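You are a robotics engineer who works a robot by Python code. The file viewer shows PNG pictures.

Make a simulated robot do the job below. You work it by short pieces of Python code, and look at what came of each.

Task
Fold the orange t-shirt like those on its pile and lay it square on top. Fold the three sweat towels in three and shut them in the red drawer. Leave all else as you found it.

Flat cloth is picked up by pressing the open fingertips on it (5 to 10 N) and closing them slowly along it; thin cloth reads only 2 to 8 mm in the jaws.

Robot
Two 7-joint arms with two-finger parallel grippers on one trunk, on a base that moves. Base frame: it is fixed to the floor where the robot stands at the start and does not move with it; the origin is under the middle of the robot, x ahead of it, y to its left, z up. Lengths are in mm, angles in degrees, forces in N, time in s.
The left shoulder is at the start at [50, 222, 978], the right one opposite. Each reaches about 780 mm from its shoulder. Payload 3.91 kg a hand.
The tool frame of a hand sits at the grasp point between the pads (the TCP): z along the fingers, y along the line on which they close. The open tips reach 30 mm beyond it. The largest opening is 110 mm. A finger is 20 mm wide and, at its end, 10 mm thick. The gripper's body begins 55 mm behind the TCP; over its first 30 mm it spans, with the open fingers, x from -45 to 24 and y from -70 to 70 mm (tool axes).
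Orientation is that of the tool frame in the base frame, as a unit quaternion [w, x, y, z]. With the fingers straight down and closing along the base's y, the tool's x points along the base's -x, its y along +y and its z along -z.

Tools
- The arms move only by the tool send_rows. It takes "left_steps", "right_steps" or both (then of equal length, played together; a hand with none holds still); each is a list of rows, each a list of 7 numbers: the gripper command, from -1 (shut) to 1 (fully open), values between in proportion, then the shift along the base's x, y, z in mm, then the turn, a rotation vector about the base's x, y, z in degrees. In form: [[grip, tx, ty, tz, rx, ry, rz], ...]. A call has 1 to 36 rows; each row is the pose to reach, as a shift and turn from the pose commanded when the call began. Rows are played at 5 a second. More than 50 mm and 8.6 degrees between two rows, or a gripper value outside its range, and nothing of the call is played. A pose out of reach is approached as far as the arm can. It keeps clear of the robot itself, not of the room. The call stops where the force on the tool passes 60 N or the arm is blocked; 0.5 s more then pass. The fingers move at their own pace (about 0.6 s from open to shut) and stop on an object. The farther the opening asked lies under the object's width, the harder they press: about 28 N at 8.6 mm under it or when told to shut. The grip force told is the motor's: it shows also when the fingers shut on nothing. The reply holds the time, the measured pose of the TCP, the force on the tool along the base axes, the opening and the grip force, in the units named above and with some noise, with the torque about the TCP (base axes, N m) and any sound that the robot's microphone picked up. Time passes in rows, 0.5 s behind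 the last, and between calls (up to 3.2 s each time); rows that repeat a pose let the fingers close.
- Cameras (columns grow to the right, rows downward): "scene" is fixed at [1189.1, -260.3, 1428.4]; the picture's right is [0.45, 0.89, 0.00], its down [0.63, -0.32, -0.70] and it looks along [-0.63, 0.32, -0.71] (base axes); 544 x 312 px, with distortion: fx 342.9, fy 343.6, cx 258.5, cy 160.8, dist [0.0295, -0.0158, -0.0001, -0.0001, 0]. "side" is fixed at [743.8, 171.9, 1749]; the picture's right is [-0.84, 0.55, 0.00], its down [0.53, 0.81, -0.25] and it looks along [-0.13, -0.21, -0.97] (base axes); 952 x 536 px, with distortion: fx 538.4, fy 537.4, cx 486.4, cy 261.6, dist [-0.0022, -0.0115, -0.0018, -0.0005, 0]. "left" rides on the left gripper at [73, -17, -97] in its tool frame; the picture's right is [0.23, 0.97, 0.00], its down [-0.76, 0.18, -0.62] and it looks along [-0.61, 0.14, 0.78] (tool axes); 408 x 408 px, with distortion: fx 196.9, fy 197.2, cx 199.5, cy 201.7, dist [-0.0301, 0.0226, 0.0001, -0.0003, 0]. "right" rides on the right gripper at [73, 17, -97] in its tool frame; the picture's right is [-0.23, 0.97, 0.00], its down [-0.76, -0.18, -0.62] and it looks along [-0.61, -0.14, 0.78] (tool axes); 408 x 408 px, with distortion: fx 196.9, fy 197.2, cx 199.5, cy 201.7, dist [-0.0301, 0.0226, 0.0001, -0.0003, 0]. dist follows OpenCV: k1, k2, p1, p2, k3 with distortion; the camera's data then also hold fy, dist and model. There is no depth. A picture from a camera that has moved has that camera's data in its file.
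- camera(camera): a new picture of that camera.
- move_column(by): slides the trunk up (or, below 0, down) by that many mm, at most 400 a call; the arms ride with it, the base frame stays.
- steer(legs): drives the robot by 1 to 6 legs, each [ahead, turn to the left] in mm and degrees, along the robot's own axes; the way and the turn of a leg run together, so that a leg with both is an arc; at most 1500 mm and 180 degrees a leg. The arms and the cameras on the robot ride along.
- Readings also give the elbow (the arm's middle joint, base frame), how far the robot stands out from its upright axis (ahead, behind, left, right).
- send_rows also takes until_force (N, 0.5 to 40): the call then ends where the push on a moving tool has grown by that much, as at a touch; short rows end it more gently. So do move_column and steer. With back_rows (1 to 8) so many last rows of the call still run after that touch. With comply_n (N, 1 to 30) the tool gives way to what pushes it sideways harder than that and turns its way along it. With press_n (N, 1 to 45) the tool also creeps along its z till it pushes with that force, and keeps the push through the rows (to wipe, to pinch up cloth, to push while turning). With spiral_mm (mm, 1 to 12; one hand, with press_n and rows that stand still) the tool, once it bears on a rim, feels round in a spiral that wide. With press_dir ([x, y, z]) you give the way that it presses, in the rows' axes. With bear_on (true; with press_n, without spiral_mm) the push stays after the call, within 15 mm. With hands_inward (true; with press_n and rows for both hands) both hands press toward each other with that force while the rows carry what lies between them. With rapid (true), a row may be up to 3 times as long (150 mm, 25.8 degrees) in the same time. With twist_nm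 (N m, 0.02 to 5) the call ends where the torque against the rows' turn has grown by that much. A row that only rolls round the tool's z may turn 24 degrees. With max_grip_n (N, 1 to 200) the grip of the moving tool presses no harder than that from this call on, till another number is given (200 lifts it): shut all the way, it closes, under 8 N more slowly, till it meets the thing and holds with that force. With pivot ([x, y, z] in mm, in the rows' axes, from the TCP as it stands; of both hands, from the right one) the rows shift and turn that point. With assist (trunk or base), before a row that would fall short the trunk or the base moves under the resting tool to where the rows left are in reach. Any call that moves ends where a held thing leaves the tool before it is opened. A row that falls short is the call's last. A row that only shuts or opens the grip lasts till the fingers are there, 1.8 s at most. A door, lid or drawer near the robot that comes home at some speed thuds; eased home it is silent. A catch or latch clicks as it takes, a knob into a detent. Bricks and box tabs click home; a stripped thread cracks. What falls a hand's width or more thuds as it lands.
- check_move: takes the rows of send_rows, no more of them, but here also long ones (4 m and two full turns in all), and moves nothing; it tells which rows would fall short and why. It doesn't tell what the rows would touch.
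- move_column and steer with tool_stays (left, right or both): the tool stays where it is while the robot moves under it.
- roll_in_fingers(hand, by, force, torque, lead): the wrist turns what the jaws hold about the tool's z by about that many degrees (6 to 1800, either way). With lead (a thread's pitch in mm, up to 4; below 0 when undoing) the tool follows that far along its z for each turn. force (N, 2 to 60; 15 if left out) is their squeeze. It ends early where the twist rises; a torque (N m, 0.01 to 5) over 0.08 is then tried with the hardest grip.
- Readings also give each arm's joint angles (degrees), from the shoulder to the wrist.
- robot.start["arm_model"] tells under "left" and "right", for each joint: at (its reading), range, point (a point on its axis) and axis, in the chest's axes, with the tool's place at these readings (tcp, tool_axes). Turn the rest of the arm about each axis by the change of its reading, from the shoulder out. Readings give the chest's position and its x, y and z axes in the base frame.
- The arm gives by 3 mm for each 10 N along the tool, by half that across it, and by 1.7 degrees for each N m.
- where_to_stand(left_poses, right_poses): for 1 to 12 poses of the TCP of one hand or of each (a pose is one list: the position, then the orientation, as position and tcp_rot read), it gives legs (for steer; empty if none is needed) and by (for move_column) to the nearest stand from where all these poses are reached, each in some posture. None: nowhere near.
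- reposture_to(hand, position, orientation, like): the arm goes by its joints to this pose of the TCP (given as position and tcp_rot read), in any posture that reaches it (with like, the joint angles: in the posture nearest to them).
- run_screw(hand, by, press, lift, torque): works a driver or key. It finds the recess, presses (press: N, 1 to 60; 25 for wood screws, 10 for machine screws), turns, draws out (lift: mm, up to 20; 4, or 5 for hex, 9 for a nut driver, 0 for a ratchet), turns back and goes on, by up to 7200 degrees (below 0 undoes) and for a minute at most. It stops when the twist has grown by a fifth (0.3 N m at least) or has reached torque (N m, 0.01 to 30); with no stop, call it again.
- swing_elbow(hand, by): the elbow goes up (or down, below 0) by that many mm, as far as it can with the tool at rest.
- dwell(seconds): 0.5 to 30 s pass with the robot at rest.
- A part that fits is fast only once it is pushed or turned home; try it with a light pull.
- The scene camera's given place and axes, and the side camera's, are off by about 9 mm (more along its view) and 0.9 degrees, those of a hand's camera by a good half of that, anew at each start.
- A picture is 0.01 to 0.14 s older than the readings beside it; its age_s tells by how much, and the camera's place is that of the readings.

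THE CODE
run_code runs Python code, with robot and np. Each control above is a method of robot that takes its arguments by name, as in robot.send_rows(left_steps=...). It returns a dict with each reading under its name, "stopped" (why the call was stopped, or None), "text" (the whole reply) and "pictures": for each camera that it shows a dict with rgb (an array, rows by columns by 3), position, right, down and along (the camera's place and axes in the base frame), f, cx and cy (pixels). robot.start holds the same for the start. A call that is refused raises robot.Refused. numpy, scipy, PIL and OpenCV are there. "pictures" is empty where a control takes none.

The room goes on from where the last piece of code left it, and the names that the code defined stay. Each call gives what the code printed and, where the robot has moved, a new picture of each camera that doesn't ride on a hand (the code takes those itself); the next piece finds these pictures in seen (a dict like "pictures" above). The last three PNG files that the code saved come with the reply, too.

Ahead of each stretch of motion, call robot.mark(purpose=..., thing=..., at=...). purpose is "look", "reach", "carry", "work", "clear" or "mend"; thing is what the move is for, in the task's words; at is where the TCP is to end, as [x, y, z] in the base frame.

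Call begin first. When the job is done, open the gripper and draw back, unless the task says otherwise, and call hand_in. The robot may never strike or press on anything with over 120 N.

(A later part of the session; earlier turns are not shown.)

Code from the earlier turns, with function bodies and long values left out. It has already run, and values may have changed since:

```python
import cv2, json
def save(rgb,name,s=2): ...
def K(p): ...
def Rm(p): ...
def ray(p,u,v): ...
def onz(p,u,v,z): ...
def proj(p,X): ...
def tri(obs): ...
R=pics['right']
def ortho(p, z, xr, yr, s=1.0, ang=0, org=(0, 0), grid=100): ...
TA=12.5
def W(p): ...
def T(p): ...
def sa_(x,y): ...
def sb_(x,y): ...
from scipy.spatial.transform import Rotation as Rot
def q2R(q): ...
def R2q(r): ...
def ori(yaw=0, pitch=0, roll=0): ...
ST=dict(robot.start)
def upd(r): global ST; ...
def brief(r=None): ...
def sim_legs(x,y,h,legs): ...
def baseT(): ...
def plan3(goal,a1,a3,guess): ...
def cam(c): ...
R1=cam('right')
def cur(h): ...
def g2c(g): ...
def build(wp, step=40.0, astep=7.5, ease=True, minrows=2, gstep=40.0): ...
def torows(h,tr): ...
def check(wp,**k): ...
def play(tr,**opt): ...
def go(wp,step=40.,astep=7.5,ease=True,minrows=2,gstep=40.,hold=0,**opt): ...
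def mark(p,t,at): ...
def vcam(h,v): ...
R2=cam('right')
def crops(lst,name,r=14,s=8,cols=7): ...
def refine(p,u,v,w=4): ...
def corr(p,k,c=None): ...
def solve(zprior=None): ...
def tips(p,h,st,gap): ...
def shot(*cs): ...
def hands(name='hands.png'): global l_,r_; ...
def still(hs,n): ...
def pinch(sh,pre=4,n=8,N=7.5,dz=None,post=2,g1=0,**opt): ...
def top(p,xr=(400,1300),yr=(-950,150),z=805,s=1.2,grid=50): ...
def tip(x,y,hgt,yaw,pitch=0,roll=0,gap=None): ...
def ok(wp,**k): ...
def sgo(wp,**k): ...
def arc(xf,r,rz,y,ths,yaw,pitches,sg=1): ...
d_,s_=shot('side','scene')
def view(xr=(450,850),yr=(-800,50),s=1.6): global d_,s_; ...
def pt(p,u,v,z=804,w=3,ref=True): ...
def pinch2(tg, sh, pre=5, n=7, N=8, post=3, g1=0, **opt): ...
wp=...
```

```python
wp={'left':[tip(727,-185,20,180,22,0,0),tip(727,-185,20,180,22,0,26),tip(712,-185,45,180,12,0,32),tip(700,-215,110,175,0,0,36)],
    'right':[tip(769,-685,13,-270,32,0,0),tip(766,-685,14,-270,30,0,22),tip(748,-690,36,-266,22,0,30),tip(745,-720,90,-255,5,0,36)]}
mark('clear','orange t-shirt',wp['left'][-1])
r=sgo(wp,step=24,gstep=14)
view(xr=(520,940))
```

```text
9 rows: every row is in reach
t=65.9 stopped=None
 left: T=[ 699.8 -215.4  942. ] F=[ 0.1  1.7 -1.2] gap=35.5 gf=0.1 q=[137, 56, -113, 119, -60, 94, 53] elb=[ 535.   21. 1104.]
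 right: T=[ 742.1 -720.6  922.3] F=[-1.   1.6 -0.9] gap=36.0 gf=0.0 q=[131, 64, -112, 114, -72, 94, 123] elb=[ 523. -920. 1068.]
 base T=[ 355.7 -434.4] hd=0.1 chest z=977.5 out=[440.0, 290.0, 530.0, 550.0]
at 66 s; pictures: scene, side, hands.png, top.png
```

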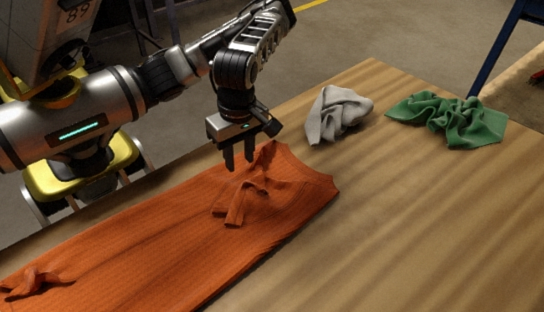

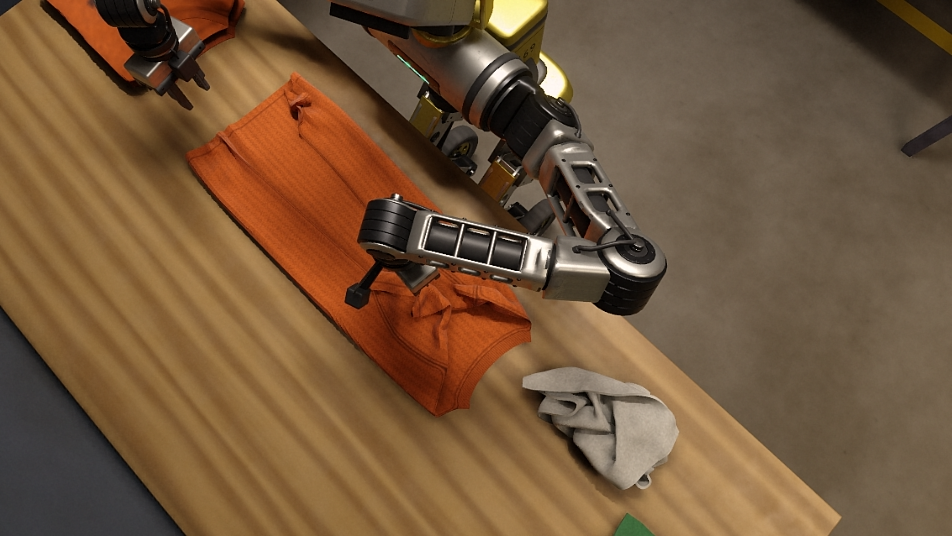

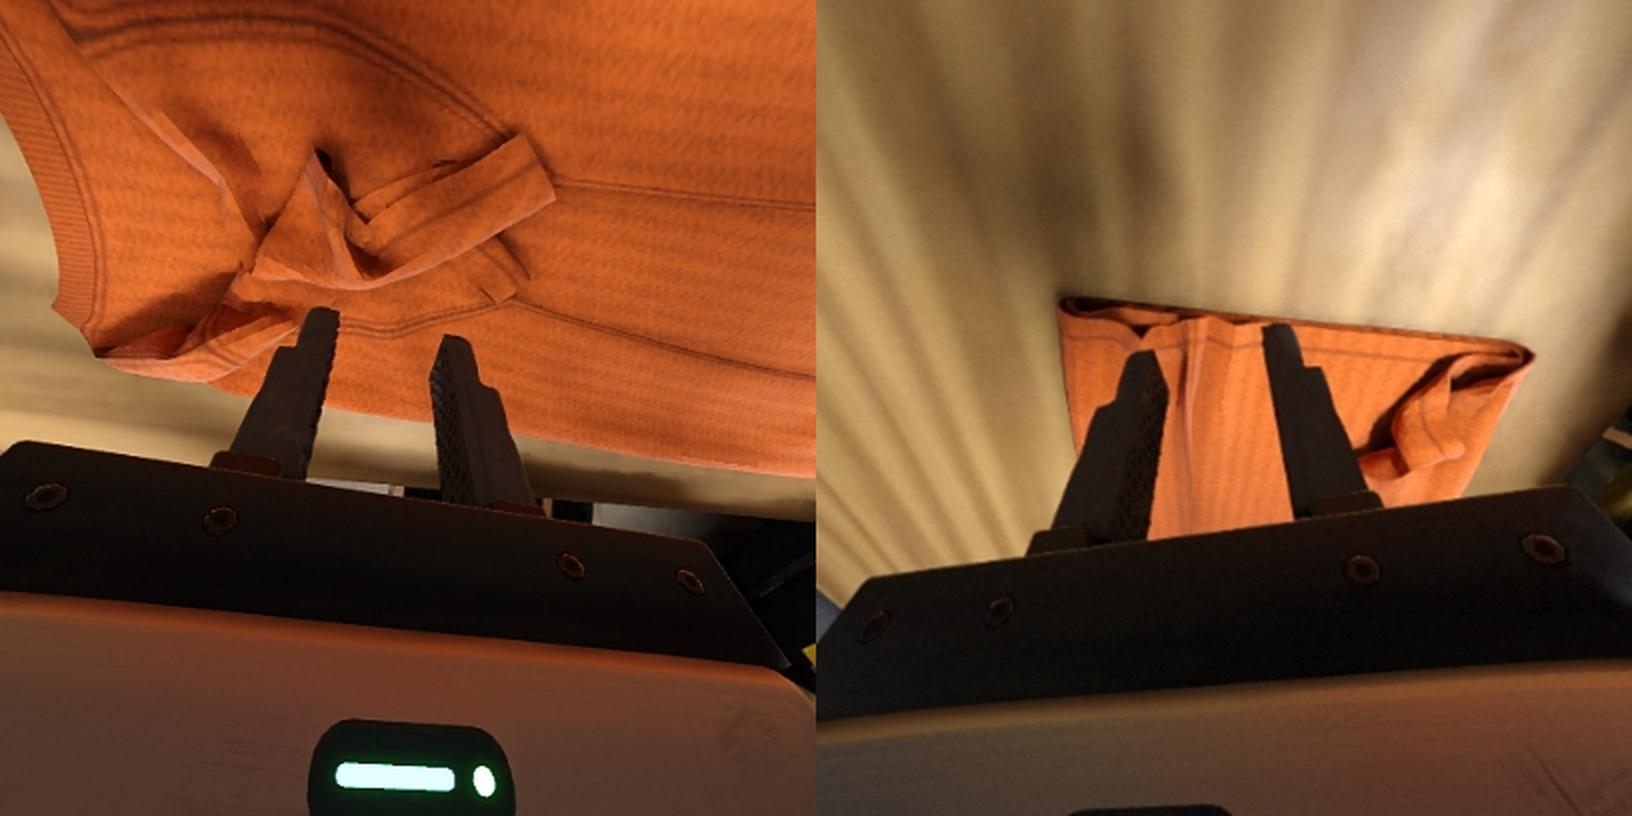

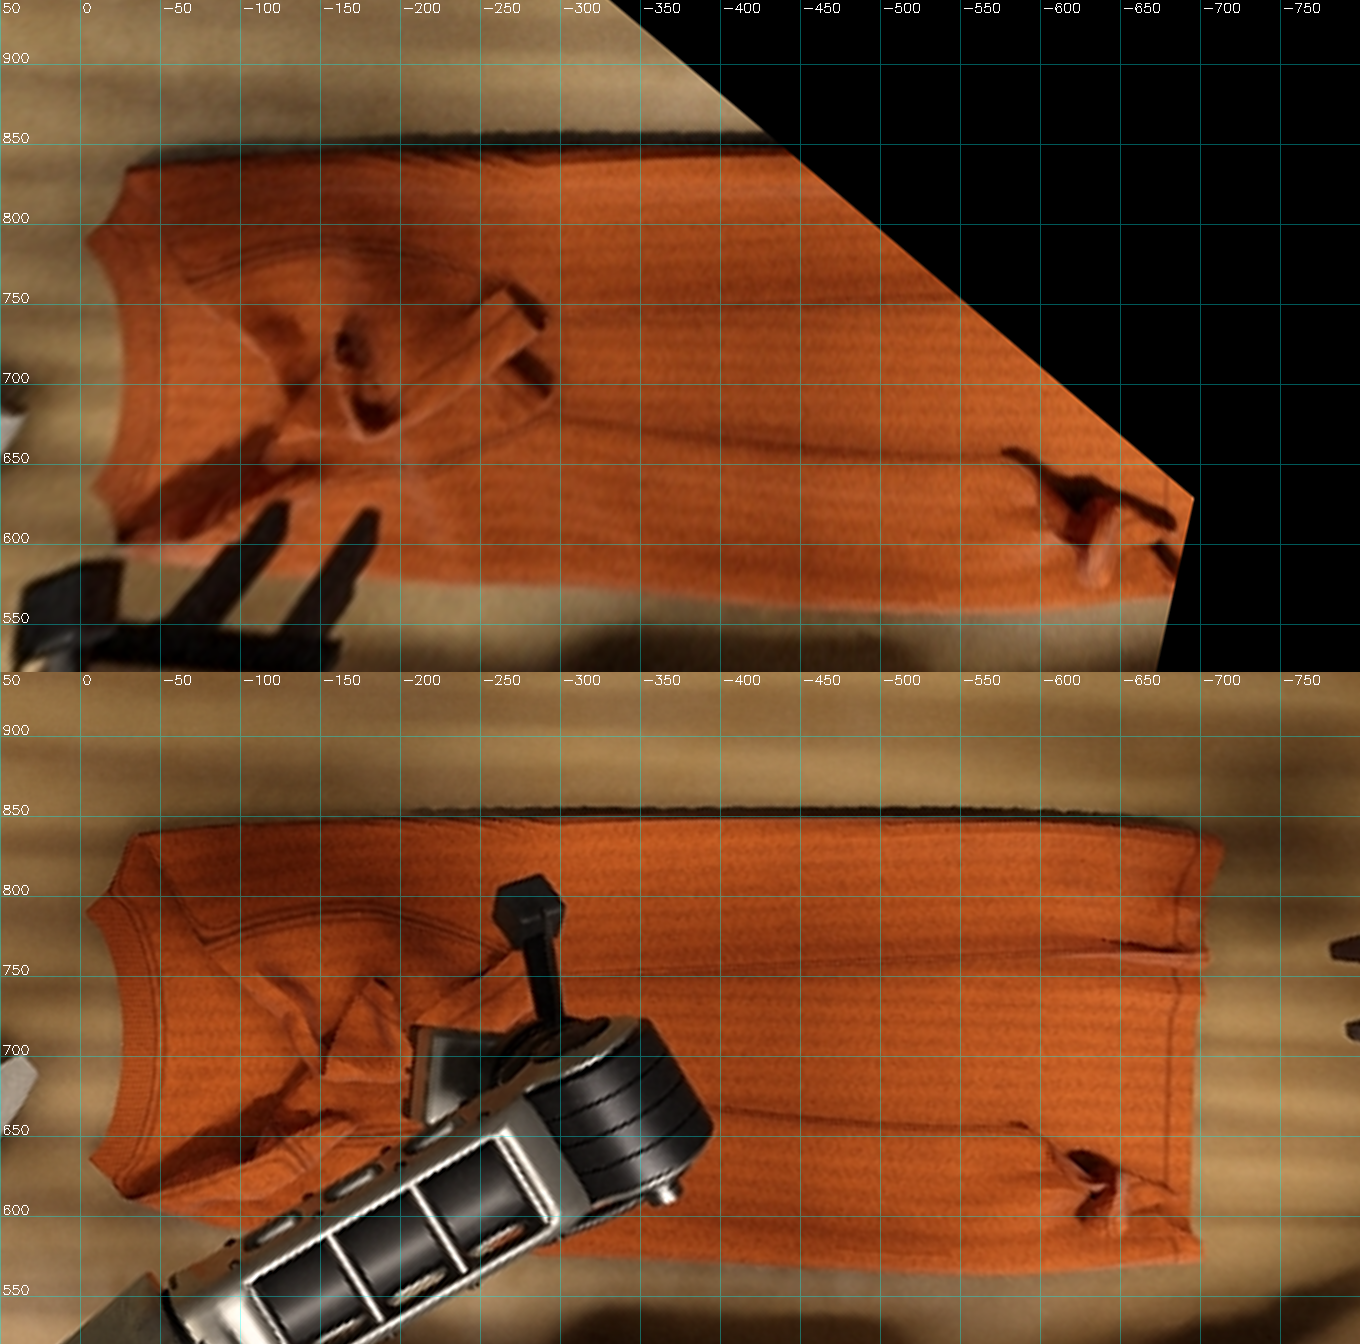

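```python
R2c=corr(R2,'R');R1c=corr(R1,'R');R0c=corr(R,'R')
save(np.hstack([R2['rgb'],R0c['rgb']]),'a.png',2.3)
print('leg R2',T(onz(R2c,12,158,0)),'wall foot',T(onz(R2c,5,217,0)),T(onz(R2c,40,210,0)))
print('legs R1',T(onz(R1c,(938-816)/2,228/2,0)),T(onz(R1c,(1015-816)/2,242/2,0)))
for uv in [(195,220),(218,262),(2,250),(176,208),(67,226)]:
    o,d=ray(R2c,*uv);o=T(o);d=T(d);print(uv,[ (o+d*(y-o[1])/d[1]).round(0).tolist() for y in (-1300,-1400,-1500)])
def emu(v,B):
    # pose v (table frame) as seen if the base stood at B -> equivalent world pose for the present base
    b=baseT();dh=b[2]-B[2];Rz=Rot.from_euler('z',dh,degrees=True)
    p=Rz.apply(np.array(v[:3])-[B[0],B[1],0])+[b[0],b[1],0]
    return W(p),Rz*ori(*v[3:6])
def echeck(seq):
    # seq: list of (B,{hand:pose})
    a={}
    for h in seq[0][1]:
        p0=np.array(ST[h+'_position']);r0=q2R(ST[h+'_tcp_rot']);rows=[];prev=np.zeros(3)
        for B,d in seq:
            p,r=emu(d[h],B if B is not None else baseT())
            rv=np.degrees((r*r0.inv()).as_rotvec());n=np.linalg.norm(rv)
            if n>90:
                alt=rv*(1-360/n)
                if np.linalg.norm(alt-prev)<np.linalg.norm(rv-prev): rv=alt
            prev=rv;rows.append([g2c(d[h][6] or 0),*map(float,p-p0),*map(float,rv)])
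        a[h+'_steps']=rows
    r=robot.check_move(**a);print(r['text'][:900]);return r
B1=(335,-440,45)
seq=[(None,{'left':tip(660,-400,110,180,0,0,38),'right':tip(780,-710,90,-170,0,0,38)}),
(None,{'left':tip(620,-580,80,180,0,0,38),'right':tip(812,-700,60,-85,0,0,38)}),
(None,{'left':tip(600,-690,2,180,0,0,38),'right':tip(812,-690,2,0,0,0,38)}),
(None,{'left':tip(600,-560,170,180,0,0,0),'right':tip(812,-560,170,0,0,0,0)}),
(None,{'left':tip(600,-400,290,180,0,0,0),'right':tip(812,-400,290,0,0,0,0)}),
((345,-437,22),{'left':tip(600,-400,290,180,0,0,0),'right':tip(812,-400,290,0,0,0,0)}),
(B1,{'left':tip(600,-400,290,180,0,0,0),'right':tip(812,-400,290,0,0,0,0)}),
(B1,{'left':tip(600,-230,190,180,10,0,0),'right':tip(812,-230,190,0,15,0,0)}),
(B1,{'left':tip(600,-70,20,180,20,0,0),'right':tip(812,-70,20,0,22,0,0)}),
(B1,{'left':tip(610,-45,2,180,20,0,0),'right':tip(812,-45,2,0,22,0,0)})]
r=echeck(seq)
```

```text
leg R2 [ -839.  -1379.8     0. ] wall foot [-1750.7 -2045.4     0. ] [-1315.9 -2045.3     0. ]
legs R1 [  448.4 -1373.5     0. ] [  531.6 -1189.7     0. ]
(195, 220) [[478.0, -1300.0, 763.0], [458.0, -1400.0, 716.0], [438.0, -1500.0, 668.0]]
(218, 262) [[547.0, -1300.0, 933.0], [536.0, -1400.0, 911.0], [526.0, -1500.0, 889.0]]
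(2, 250) [[-440.0, -1300.0, 749.0], [-595.0, -1400.0, 699.0], [-750.0, -1500.0, 650.0]]
(176, 208) [[403.0, -1300.0, 695.0], [371.0, -1400.0, 638.0], [340.0, -1500.0, 580.0]]
(67, 226) [[-118.0, -1300.0, 685.0], [-226.0, -1400.0, 627.0], [-333.0, -1500.0, 568.0]]
left hand would fall short: row 3, 4, 5, 6, 7 (row 3: joint 2 at its end (1 is at the shoulder); short by 67.0 mm and 0.0 degrees; another posture of the arm reaches the last pose; with assist the robot looks for a place from which the rows are in reach)
right hand would fall short: row 5 (row 5: the arm would meet the other arm; short by 20.0 mm and 0.0 degrees; another posture of the arm reaches the last pose; with assist the robot looks for a place from which the rows are in reach)
at 66 s; pictures: scene, side, a.png
```

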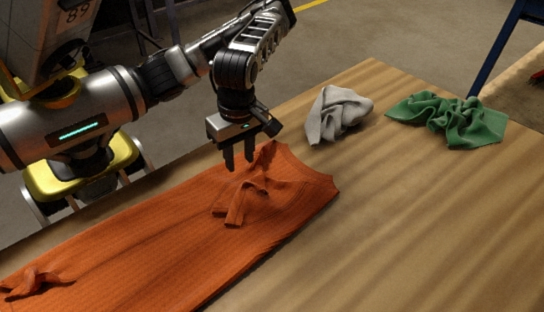

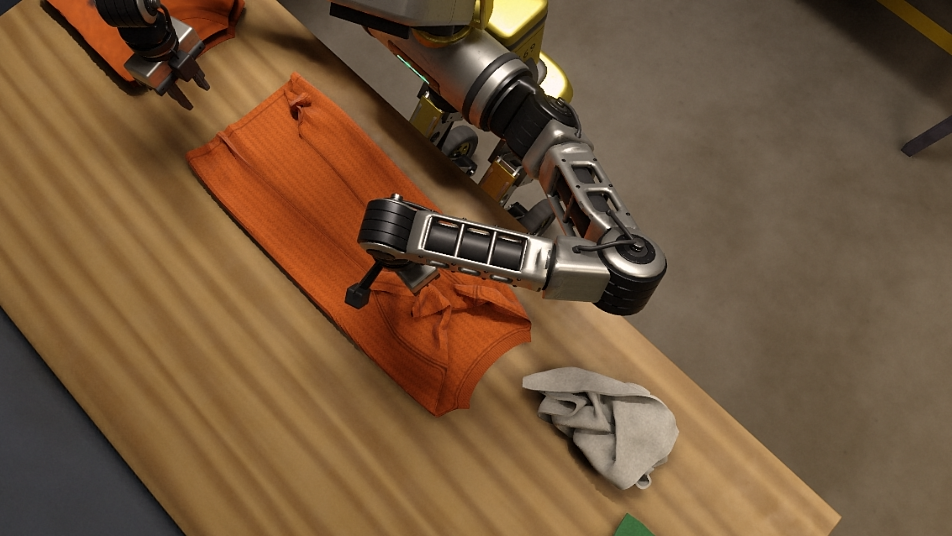

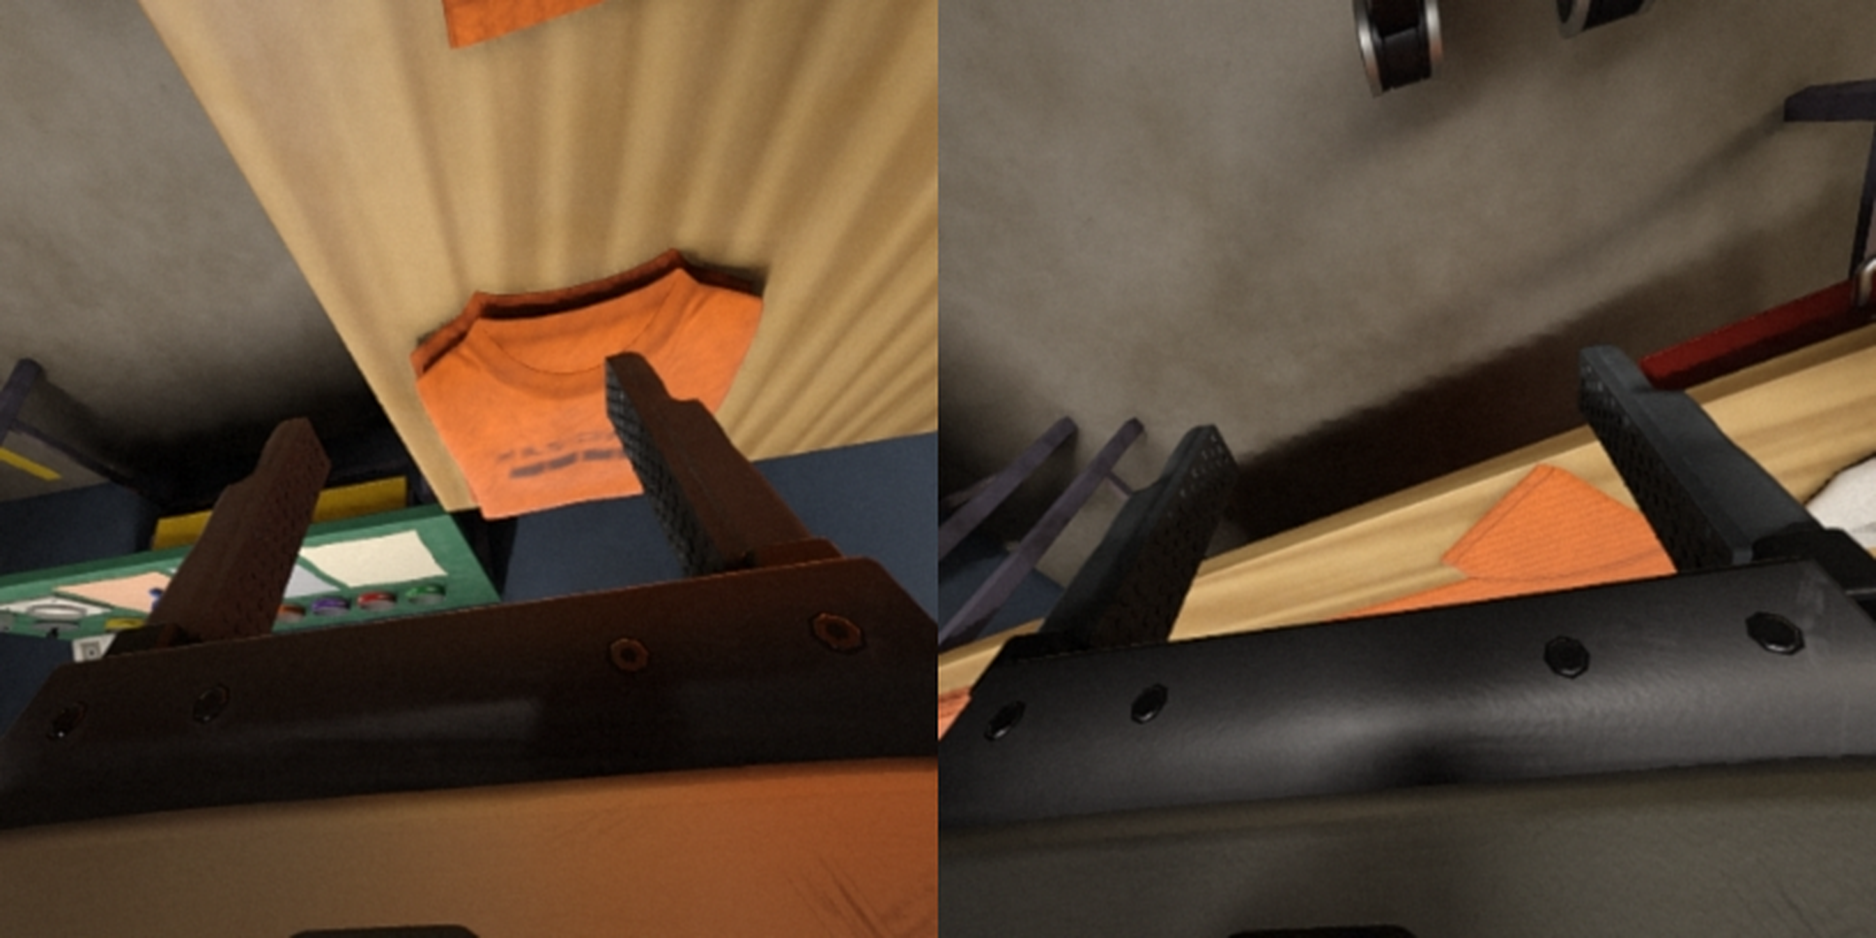

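```python
def both(y,hg,xl=600,xr=812,pl=0,pr=0,rl=0,rr=0,g=0,yl=None,yr=None):
    return {'left':tip(xl,y if yl is None else yl,hg,180,pl,rl,g),'right':tip(xr,y if yr is None else yr,hg,0,pr,rr,g)}
for ps in (-15,-20):
  B0=(335,-432,ps);B1=(335,-432,45)
  seq=[(B0,{'left':tip(660,-400,110,180,0,0,38),'right':tip(800,-720,90,-170,0,0,38)}),
  (B0,{'left':tip(620,-560,80,180,0,0,38),'right':tip(812,-700,60,-85,0,0,38)}),
  (B0,both(-690,2)),(B0,both(-560,160,pl=10,pr=10,rr=10)),(B0,both(-420,270,pl=15,pr=15,rr=25)),(B0,both(-310,250,pl=15,pr=15,rr=30)),
  ((335,-432,5),both(-310,250,pl=15,pr=15,rr=30)),((335,-432,25),both(-310,250,pl=15,pr=15,rr=30)),(B1,both(-310,250,pl=15,pr=15,rr=30)),
  (B1,both(-190,150,pl=20,pr=20,rr=10)),(B1,both(-70,20,pl=22,pr=22)),(B1,both(-45,2,pl=22,pr=22))]
  r=echeck(seq)
```

```text
left hand would fall short: row 5, 6 (row 5: the arm would meet the robot's body; short by 128.0 mm and 3.0 degrees; another posture of the arm reaches the last pose; with assist the robot looks for a place from which the rows are in reach)
right hand would fall short: row 6 (row 6: the arm would meet the other arm; short by 43.0 mm and 5.0 degrees; another posture of the arm reaches the last pose; with assist the robot looks for a place from which the rows are in reach)
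left hand would fall short: row 5, 6, 7, 8, 9, 10 (row 5: the arm would meet the robot's body; short by 133.0 mm and 4.0 degrees; another posture of the arm reaches the last pose; with assist the robot looks for a place from which the rows are in reach)
right hand would fall short: row 3, 4, 5, 6, 7, 8, 9, 10, 11, 12 (row 3: joint 3, 7 at its end (1 is at the shoulder); short by 5.0 mm and 21.0 degrees; another posture of the arm reaches the last pose; with assist the robot looks for a place from which the rows are in reach)
at 66 s; pictures: scene, side
```

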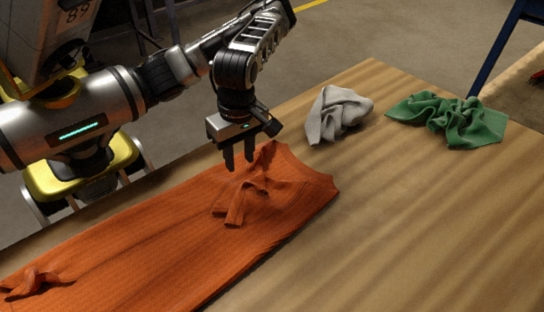

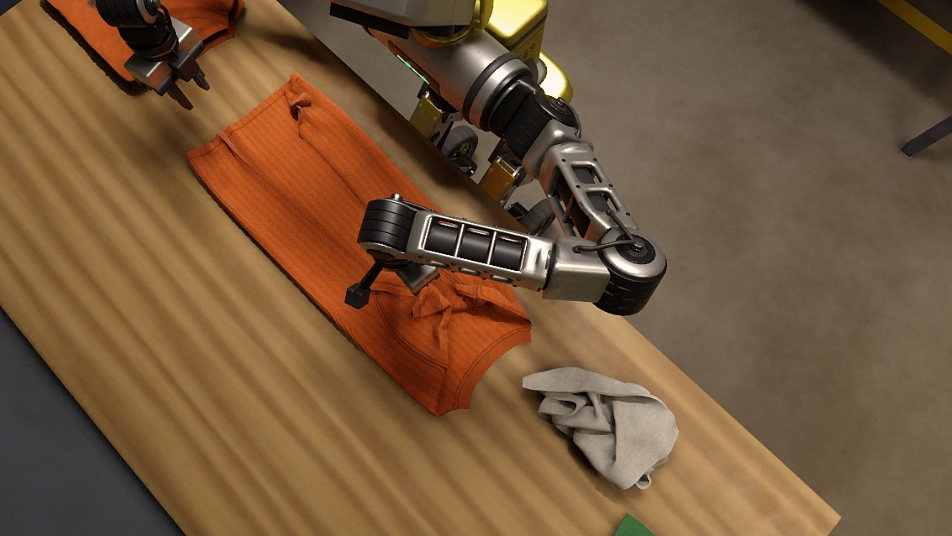

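```python
import time, io, contextlib, itertools
def qcheck(seq):
    with contextlib.redirect_stdout(io.StringIO()): r=echeck(seq)
    return r['text']
def hp(y,hg,L=(180,0,0),Rr=(0,0,0),xl=600,xr=812,g=0,yl=None,yr=None):
    return {'left':tip(xl,y if yl is None else yl,hg,*L,g),'right':tip(xr,y if yr is None else yr,hg,*Rr,g)}
def mkseq(X,ps,ya,ha,Lq,Rq,ps1=45,yb=-432):
    B0=(X,yb,ps);B1=(X,yb,ps1)
    mid=lambda a,b,f:tuple(np.array(a)*(1-f)+np.array(b)*f)
    L0=(180,0,0);R0_=(-20,0,0);L1=(180,20,0);R1_=(0,22,0)
    return [(B0,{'left':tip(660,-400,110,180,0,0,38),'right':tip(800,-720,90,-170,0,0,38)}),
  (B0,{'left':tip(620,-560,80,180,0,0,38),'right':tip(812,-700,60,-95,0,0,38)}),
  (B0,hp(-690,2,L0,R0_)),(B0,hp(-560,160,mid(L0,Lq,.4),mid(R0_,Rq,.4))),(B0,hp(-440,ha,mid(L0,Lq,.8),mid(R0_,Rq,.8))),(B0,hp(ya,ha,Lq,Rq)),
  ((X,yb,ps+(ps1-ps)/3),hp(ya,ha,Lq,Rq)),((X,yb,ps+(ps1-ps)*2/3),hp(ya,ha,Lq,Rq)),(B1,hp(ya,ha,Lq,Rq)),
  (B1,hp(-190,150,mid(Lq,L1,.5),mid(Rq,R1_,.5))),(B1,hp(-70,20,L1,R1_)),(B1,hp(-45,2,L1,R1_))]
t0=time.time()
for X,ps,ya,ha,Lq,Rq in [(335,-13,-320,250,(180,-10,-15),(-15,5,30)),(335,-13,-320,250,(180,0,-25),(-15,10,35)),(335,-13,-300,210,(180,-5,-25),(-15,5,35)),(320,-12,-330,250,(180,0,-25),(-15,15,35))]:
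    print(X,ps,ya,ha,Lq,Rq,'\n',qcheck(mkseq(X,ps,ya,ha,Lq,Rq))[:420].replace('with assist the robot looks for a place from which the rows are in reach',''),time.time()-t0)
```

```text
335 -13 -320 250 (180, -10, -15) (-15, 5, 30) 
 right hand would fall short: row 6 (row 6: the arm would meet the robot's body; short by 6.0 mm and 0.0 degrees; another posture of the arm reaches the last pose; ) 1.1543653011322021
335 -13 -320 250 (180, 0, -25) (-15, 10, 35) 
 left hand would fall short: row 5 (row 5: the arm would meet the robot's body; short by 74.0 mm and 5.0 degrees; another posture of the arm reaches the last pose; ) 1.6438119411468506
335 -13 -300 210 (180, -5, -25) (-15, 5, 35) 
 every row is in reach 2.171644926071167
320 -12 -330 250 (180, 0, -25) (-15, 15, 35) 
 every row is in reach 2.731537342071533
at 66 s; pictures: scene, side
```

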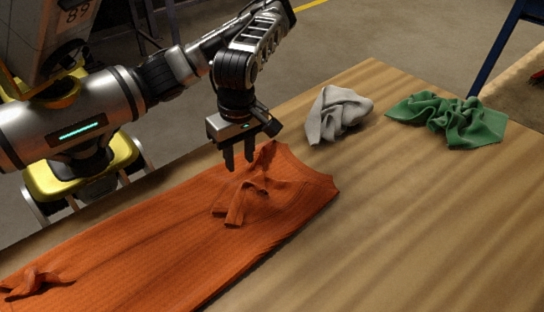

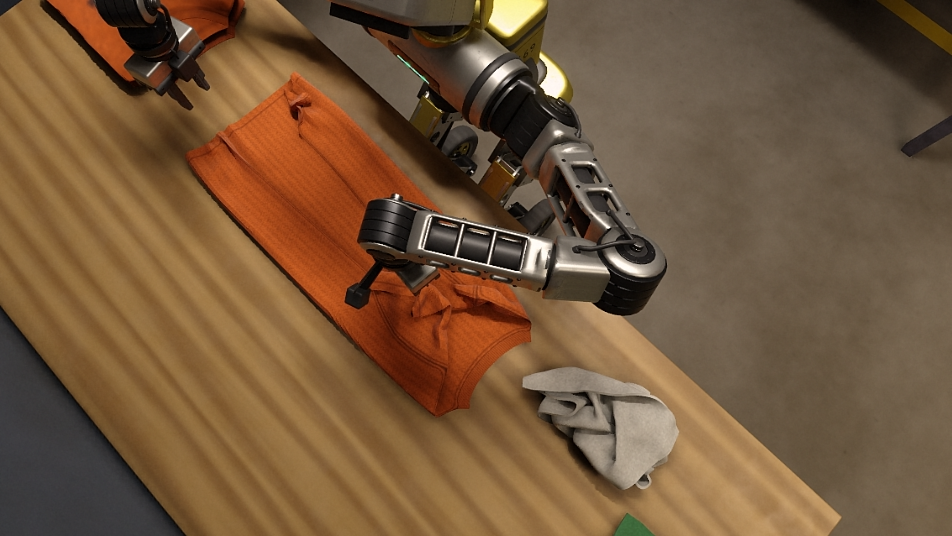

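```python
def mkseq(X,ps,ya,ha,Lq,Rq,ps1=45,yb=-431,xl=602):
    B0=(X,yb,ps);B1=(X,yb,ps1)
    mid=lambda a,b,f:tuple(np.array(a)*(1-f)+np.array(b)*f)
    L0=(180,0,9);R0_=(-22,0,8);L1=(180,20,-10);R1_=(0,24,-10)
    return [(B0,{'left':tip(660,-400,110,180,0,0,38),'right':tip(800,-720,90,-170,0,0,38)}),
  (B0,{'left':tip(620,-560,80,180,0,0,38),'right':tip(812,-700,60,-95,0,0,38)}),
  (B0,hp(-692,2,L0,R0_,xl=xl)),(B0,hp(-560,150,mid(L0,Lq,.5),mid(R0_,Rq,.4))),(B0,hp(-440,ha-10,mid(L0,Lq,.9),mid(R0_,Rq,.8))),(B0,hp(ya,ha,Lq,Rq)),
  ((X,yb,ps+(ps1-ps)/3),hp(ya,ha,Lq,Rq)),((X,yb,ps+(ps1-ps)*2/3),hp(ya,ha,Lq,Rq)),(B1,hp(ya,ha,Lq,Rq)),
  (B1,hp(-190,150,mid(Lq,L1,.5),mid(Rq,R1_,.5))),(B1,hp(-70,20,L1,R1_)),(B1,hp(-45,2,L1,R1_))]
for X,ps,ya,ha,Lq,Rq,p1 in [(320,-12,-330,250,(180,0,-25),(-15,15,35),48),(320,-16,-330,250,(180,0,-25),(-15,15,35),48),(315,-16,-335,255,(180,-3,-25),(-15,15,38),52),(310,-14,-335,255,(180,-3,-25),(-15,15,38),52),(310,-18,-340,255,(180,-3,-25),(-15,15,38),52)]:
    print(X,ps,ya,ha,Lq,Rq,'\n',qcheck(mkseq(X,ps,ya,ha,Lq,Rq,p1))[:620].replace('with assist the robot looks for a place from which the rows are in reach',''))
save(top(r_,xr=(540,880),yr=(-740,-560),s=4,grid=20),'a.png',1)
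```

```text
320 -12 -330 250 (180, 0, -25) (-15, 15, 35) 
 left hand would fall short: row 3 (row 3: joint 2 at its end (1 is at the shoulder); short by 21.0 mm and 1.0 degrees; another posture of the arm reaches the last pose; )
320 -16 -330 250 (180, 0, -25) (-15, 15, 35) 
 every row is in reach
315 -16 -335 255 (180, -3, -25) (-15, 15, 38) 
 every row is in reach
310 -14 -335 255 (180, -3, -25) (-15, 15, 38) 
 left hand would fall short: row 3 (row 3: joint 2 at its end (1 is at the shoulder); short by 10.0 mm and 1.0 degrees; another posture of the arm reaches the last pose; )
310 -18 -340 255 (180, -3, -25) (-15, 15, 38) 
 every row is in reach
at 66 s; pictures: scene, side, a.png
```

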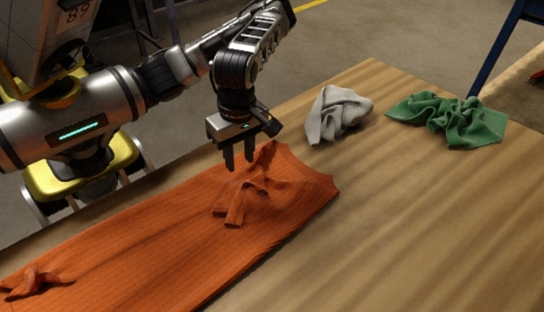

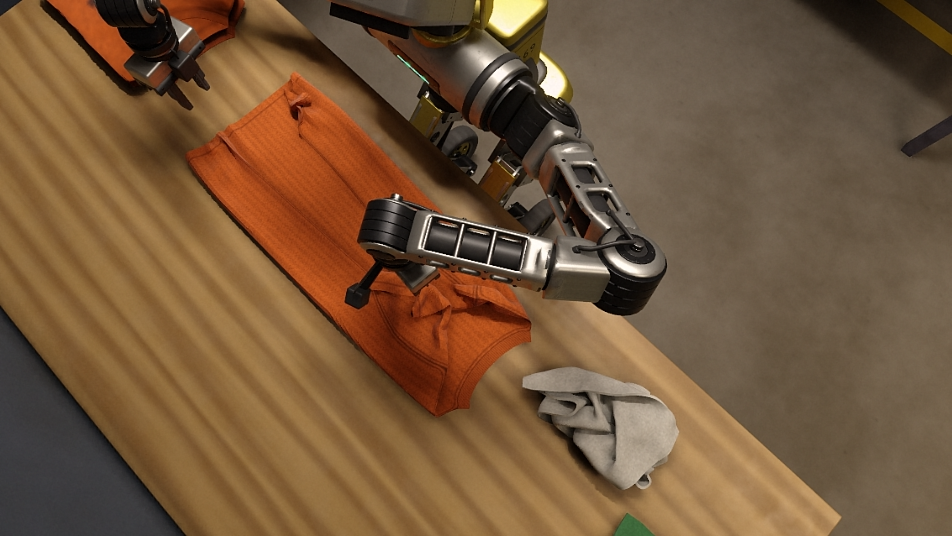

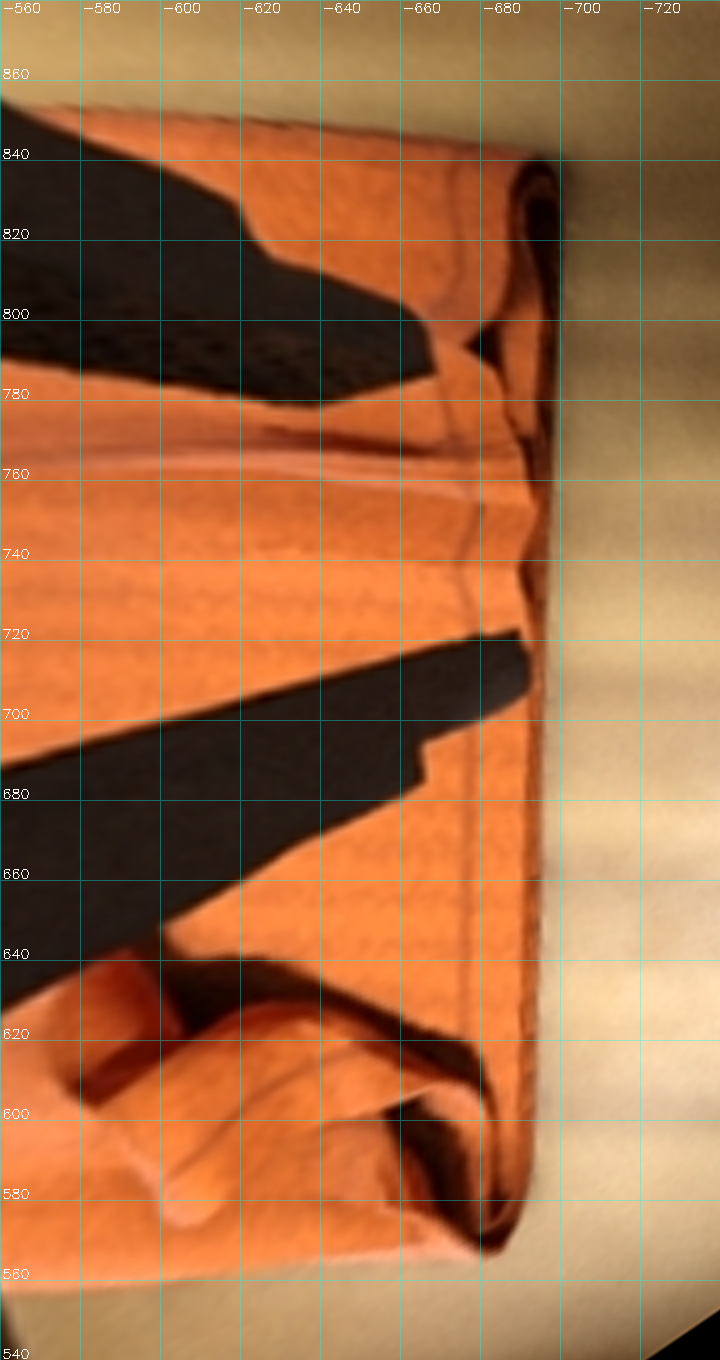

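```python
mark('reach','orange t-shirt',tip(600,-685,25,180,0,9))
r=upd(robot.steer(legs=[[-38,-17.1]]));brief()
wp={'left':[tip(665,-430,100,180,0,0,44),tip(615,-610,70,180,0,5,44),tip(600,-685,30,180,0,9,44)],
    'right':[tip(740,-820,105,-175,0,0,44),tip(805,-760,80,-95,0,4,44),tip(810,-690,26,-20,0,8,44)]}
r=sgo(wp,astep=8.3)
view(xr=(520,940))
```

```text
t=67.3 stopped=None
 left: T=[ 713.4 -319.9  941.6] F=[-1.  -0.6  0.4] gap=35.5 gf=0.0 q=[137, 56, -113, 119, -60, 94, 53] elb=[ 625.  -46. 1104.]
 right: T=[ 605.7 -814.6  922. ] F=[-1.   0.1  0.3] gap=36.0 gf=0.1 q=[131, 64, -112, 114, -72, 94, 123] elb=[ 338. -943. 1068.]
 base T=[ 319.9 -431.8] hd=-16.9 chest z=977.5 out=[440.0, 290.0, 530.0, 550.0]
32 rows: every row is in reach
t=74.8 stopped=None
 left: T=[ 599.9 -690.   861.8] F=[-0.4 -0.2  0. ] gap=44.5 gf=0.0 q=[111, -22, -98, 64, -64, 93, 101] elb=[ 635. -434. 1069.]
 right: T=[ 809.8 -694.8  857.9] F=[-0.3 -1.6  1.1] gap=45.0 gf=0.1 q=[98, 22, -90, 65, -77, 92, -134] elb=[ 544. -831. 1016.]
 base T=[ 319.7 -431.8] hd=-16.9 chest z=977.6 out=[600.0, 290.0, 290.0, 380.0]
at 75 s; pictures: scene, side, hands.png, top.png
```

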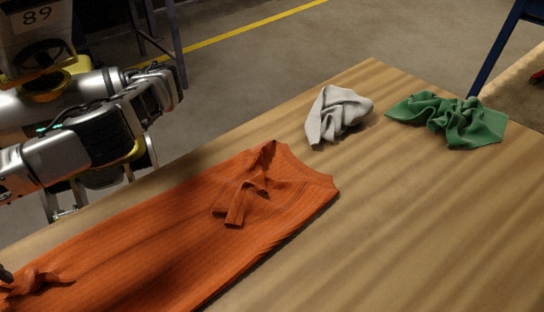

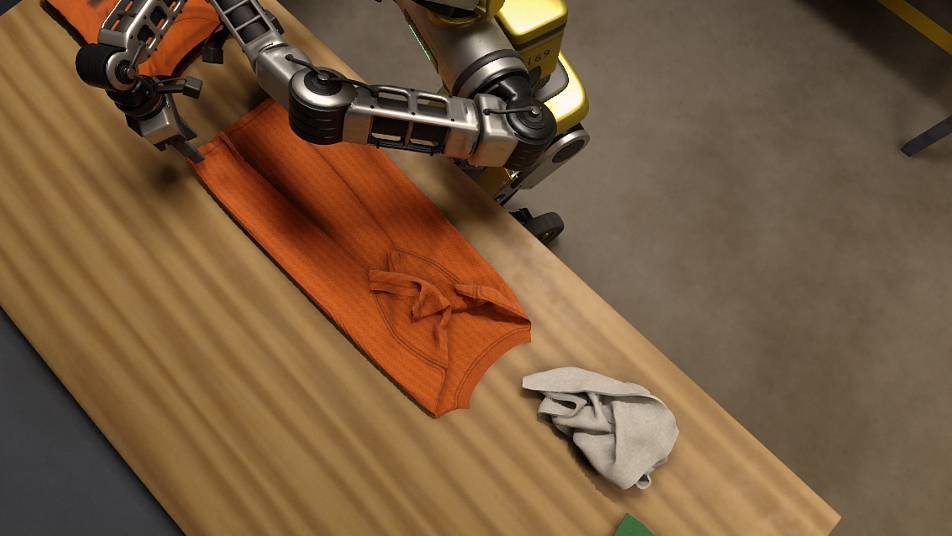

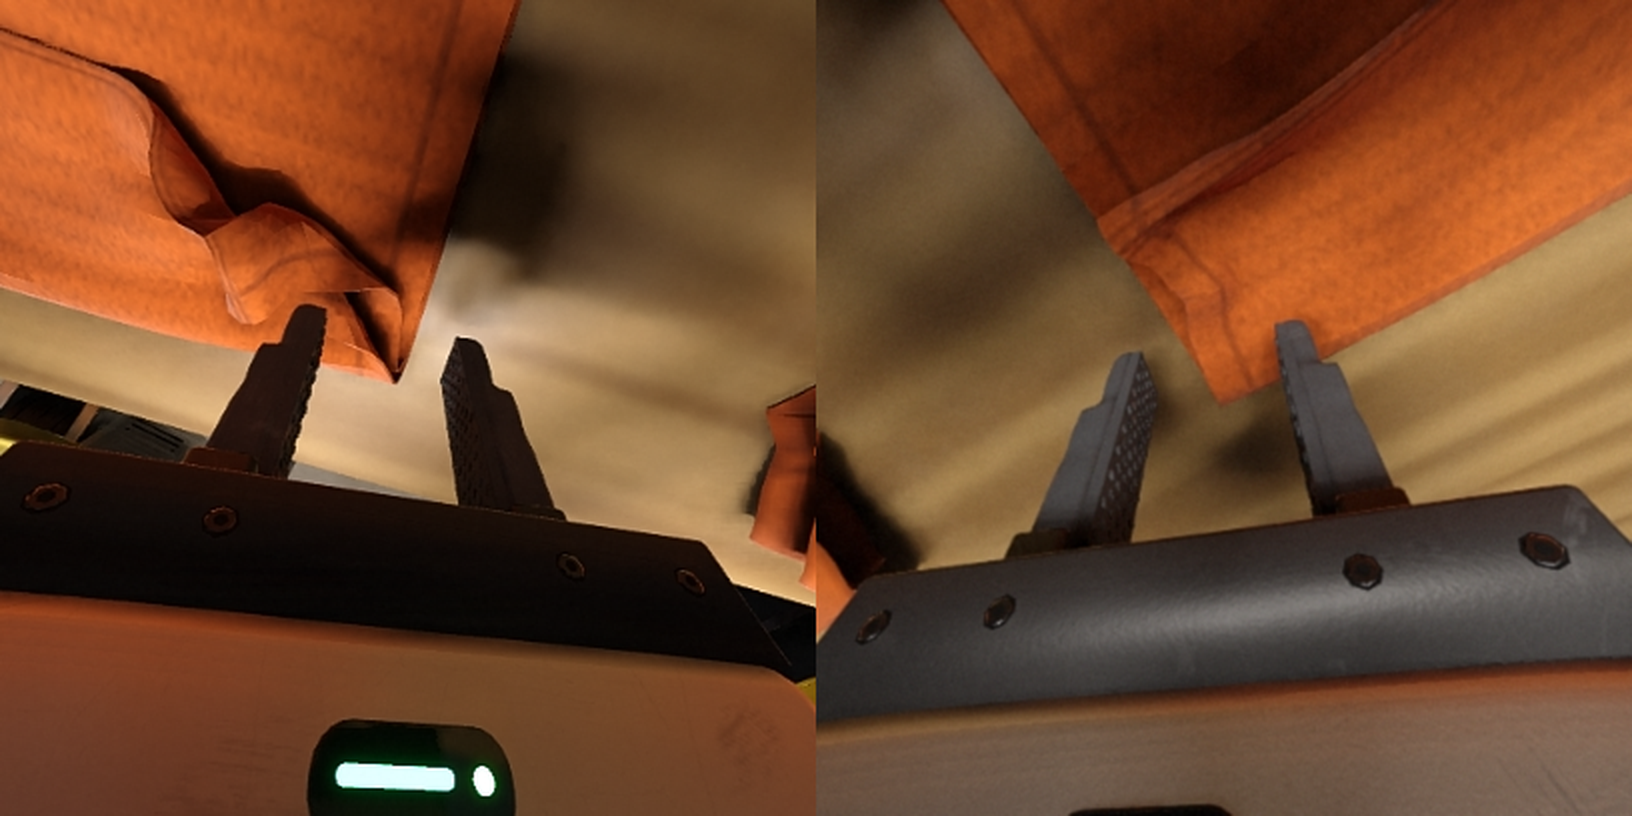

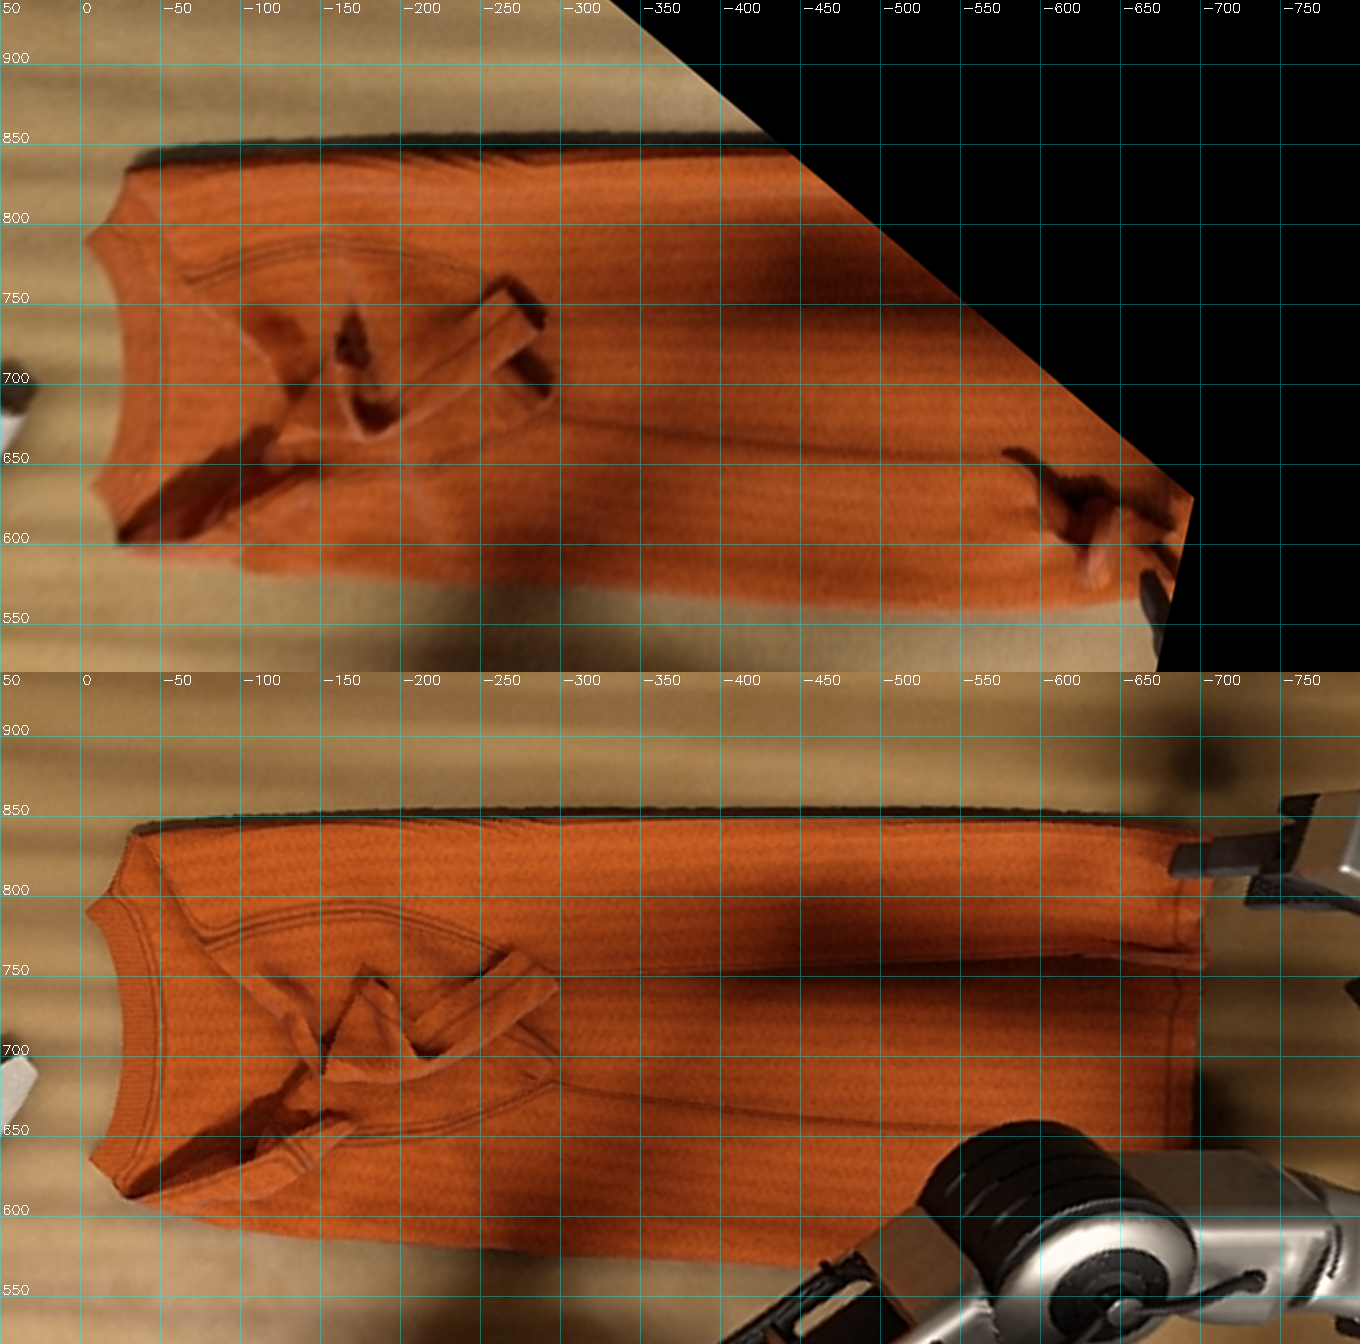

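```python
def foot(p,v,z=806,R_=70,s=5):
    r=ori(*v[3:6]);c=W(v[:3]);tp=T(c+r.apply([0,0,30]))
    xr=(tp[0]-R_,tp[0]+R_);yr=(tp[1]-R_,tp[1]+R_)
    im=ortho(p,z,xr,yr,s,TA,grid=20)
    for sg in (-1,1):
        q=[T(c+r.apply([a,sg*(v[6]/2+b),30])) for a,b in ((-10,0),(10,0),(10,10),(-10,10))]
        cv2.polylines(im,[np.array([[(yr[1]-x[1])*s,(xr[1]-x[0])*s] for x in q]).astype(np.int32)],True,(0,255,0),2)
    return im
vl=tip(600,-684,5,180,0,9,44);vr=tip(806,-689,5,-20,0,8,44)
save(np.hstack([foot(l_,vl),foot(r_,vr)]),'a.png',1)
```

```text
at 75 s; pictures: a.png
```

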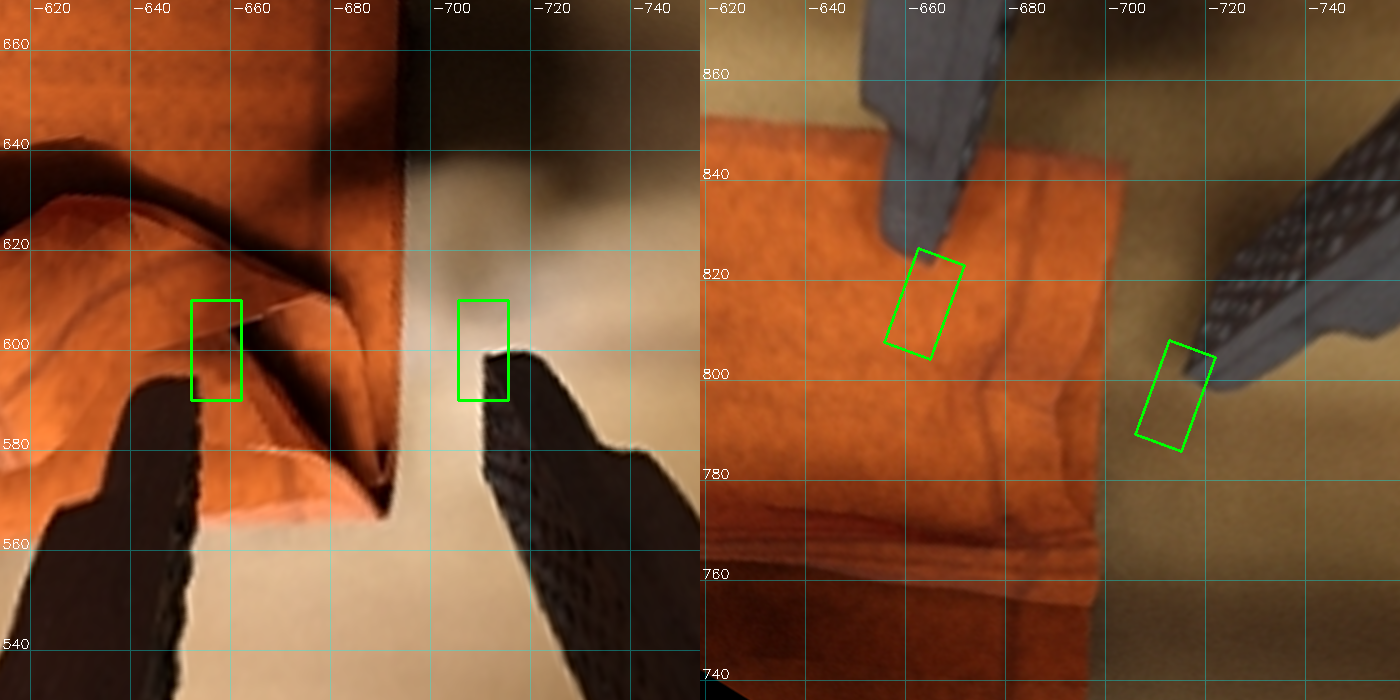

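```python
def pinch3(a,b,pre=6,n=7,N=8,post=3,dn=2,dry=False,**opt):
    # a: pose at touch, b: pose when shut
    tr={}
    for h in a:
        c0=cur(h);w=np.array(a[h],float);e=np.array(b[h],float)
        rows=[c0+(w-c0)*min(1,(i+1)/dn) for i in range(pre)]+[w+(e-w)*(i+1)/n for i in range(n)]+[e]*post
        tr[h]=np.array(rows)
    c=robot.check_move(**{h+'_steps':torows(h,t) for h,t in tr.items()})['text']
    if 'every row' not in c or dry: print(c);return
    r=play(tr,press_n=N,press_dir=[0,0,-1],**opt);brief(r);return r
mark('work','orange t-shirt',tip(600,-665,8,180,0,12))
r=pinch3({'left':tip(600,-684,11,180,0,9,44),'right':tip(806,-689,9,-20,0,8,44)},{'left':tip(600,-665,10,180,0,14,0),'right':tip(812,-671,8,-20,0,13,0)},pre=7)
view(xr=(520,940))
```

```text
t=78.3 stopped=None
 left: T=[ 599.5 -672.9  832.3] F=[ 0.1 -2.2  8.9] gap=4.2 gf=24.1 q=[108, -22, -102, 66, -64, 94, 102] elb=[ 639. -436. 1057.]
 right: T=[ 811.7 -678.   833.9] F=[-2.3 -3.6  6.2] gap=7.2 gf=2.9 q=[94, 22, -89, 65, -76, 88, -133] elb=[ 546. -832.  998.]
 base T=[ 319.7 -431.8] hd=-16.9 chest z=977.6 out=[600.0, 290.0, 290.0, 380.0]
at 78 s; pictures: scene, side, hands.png, top.png
```

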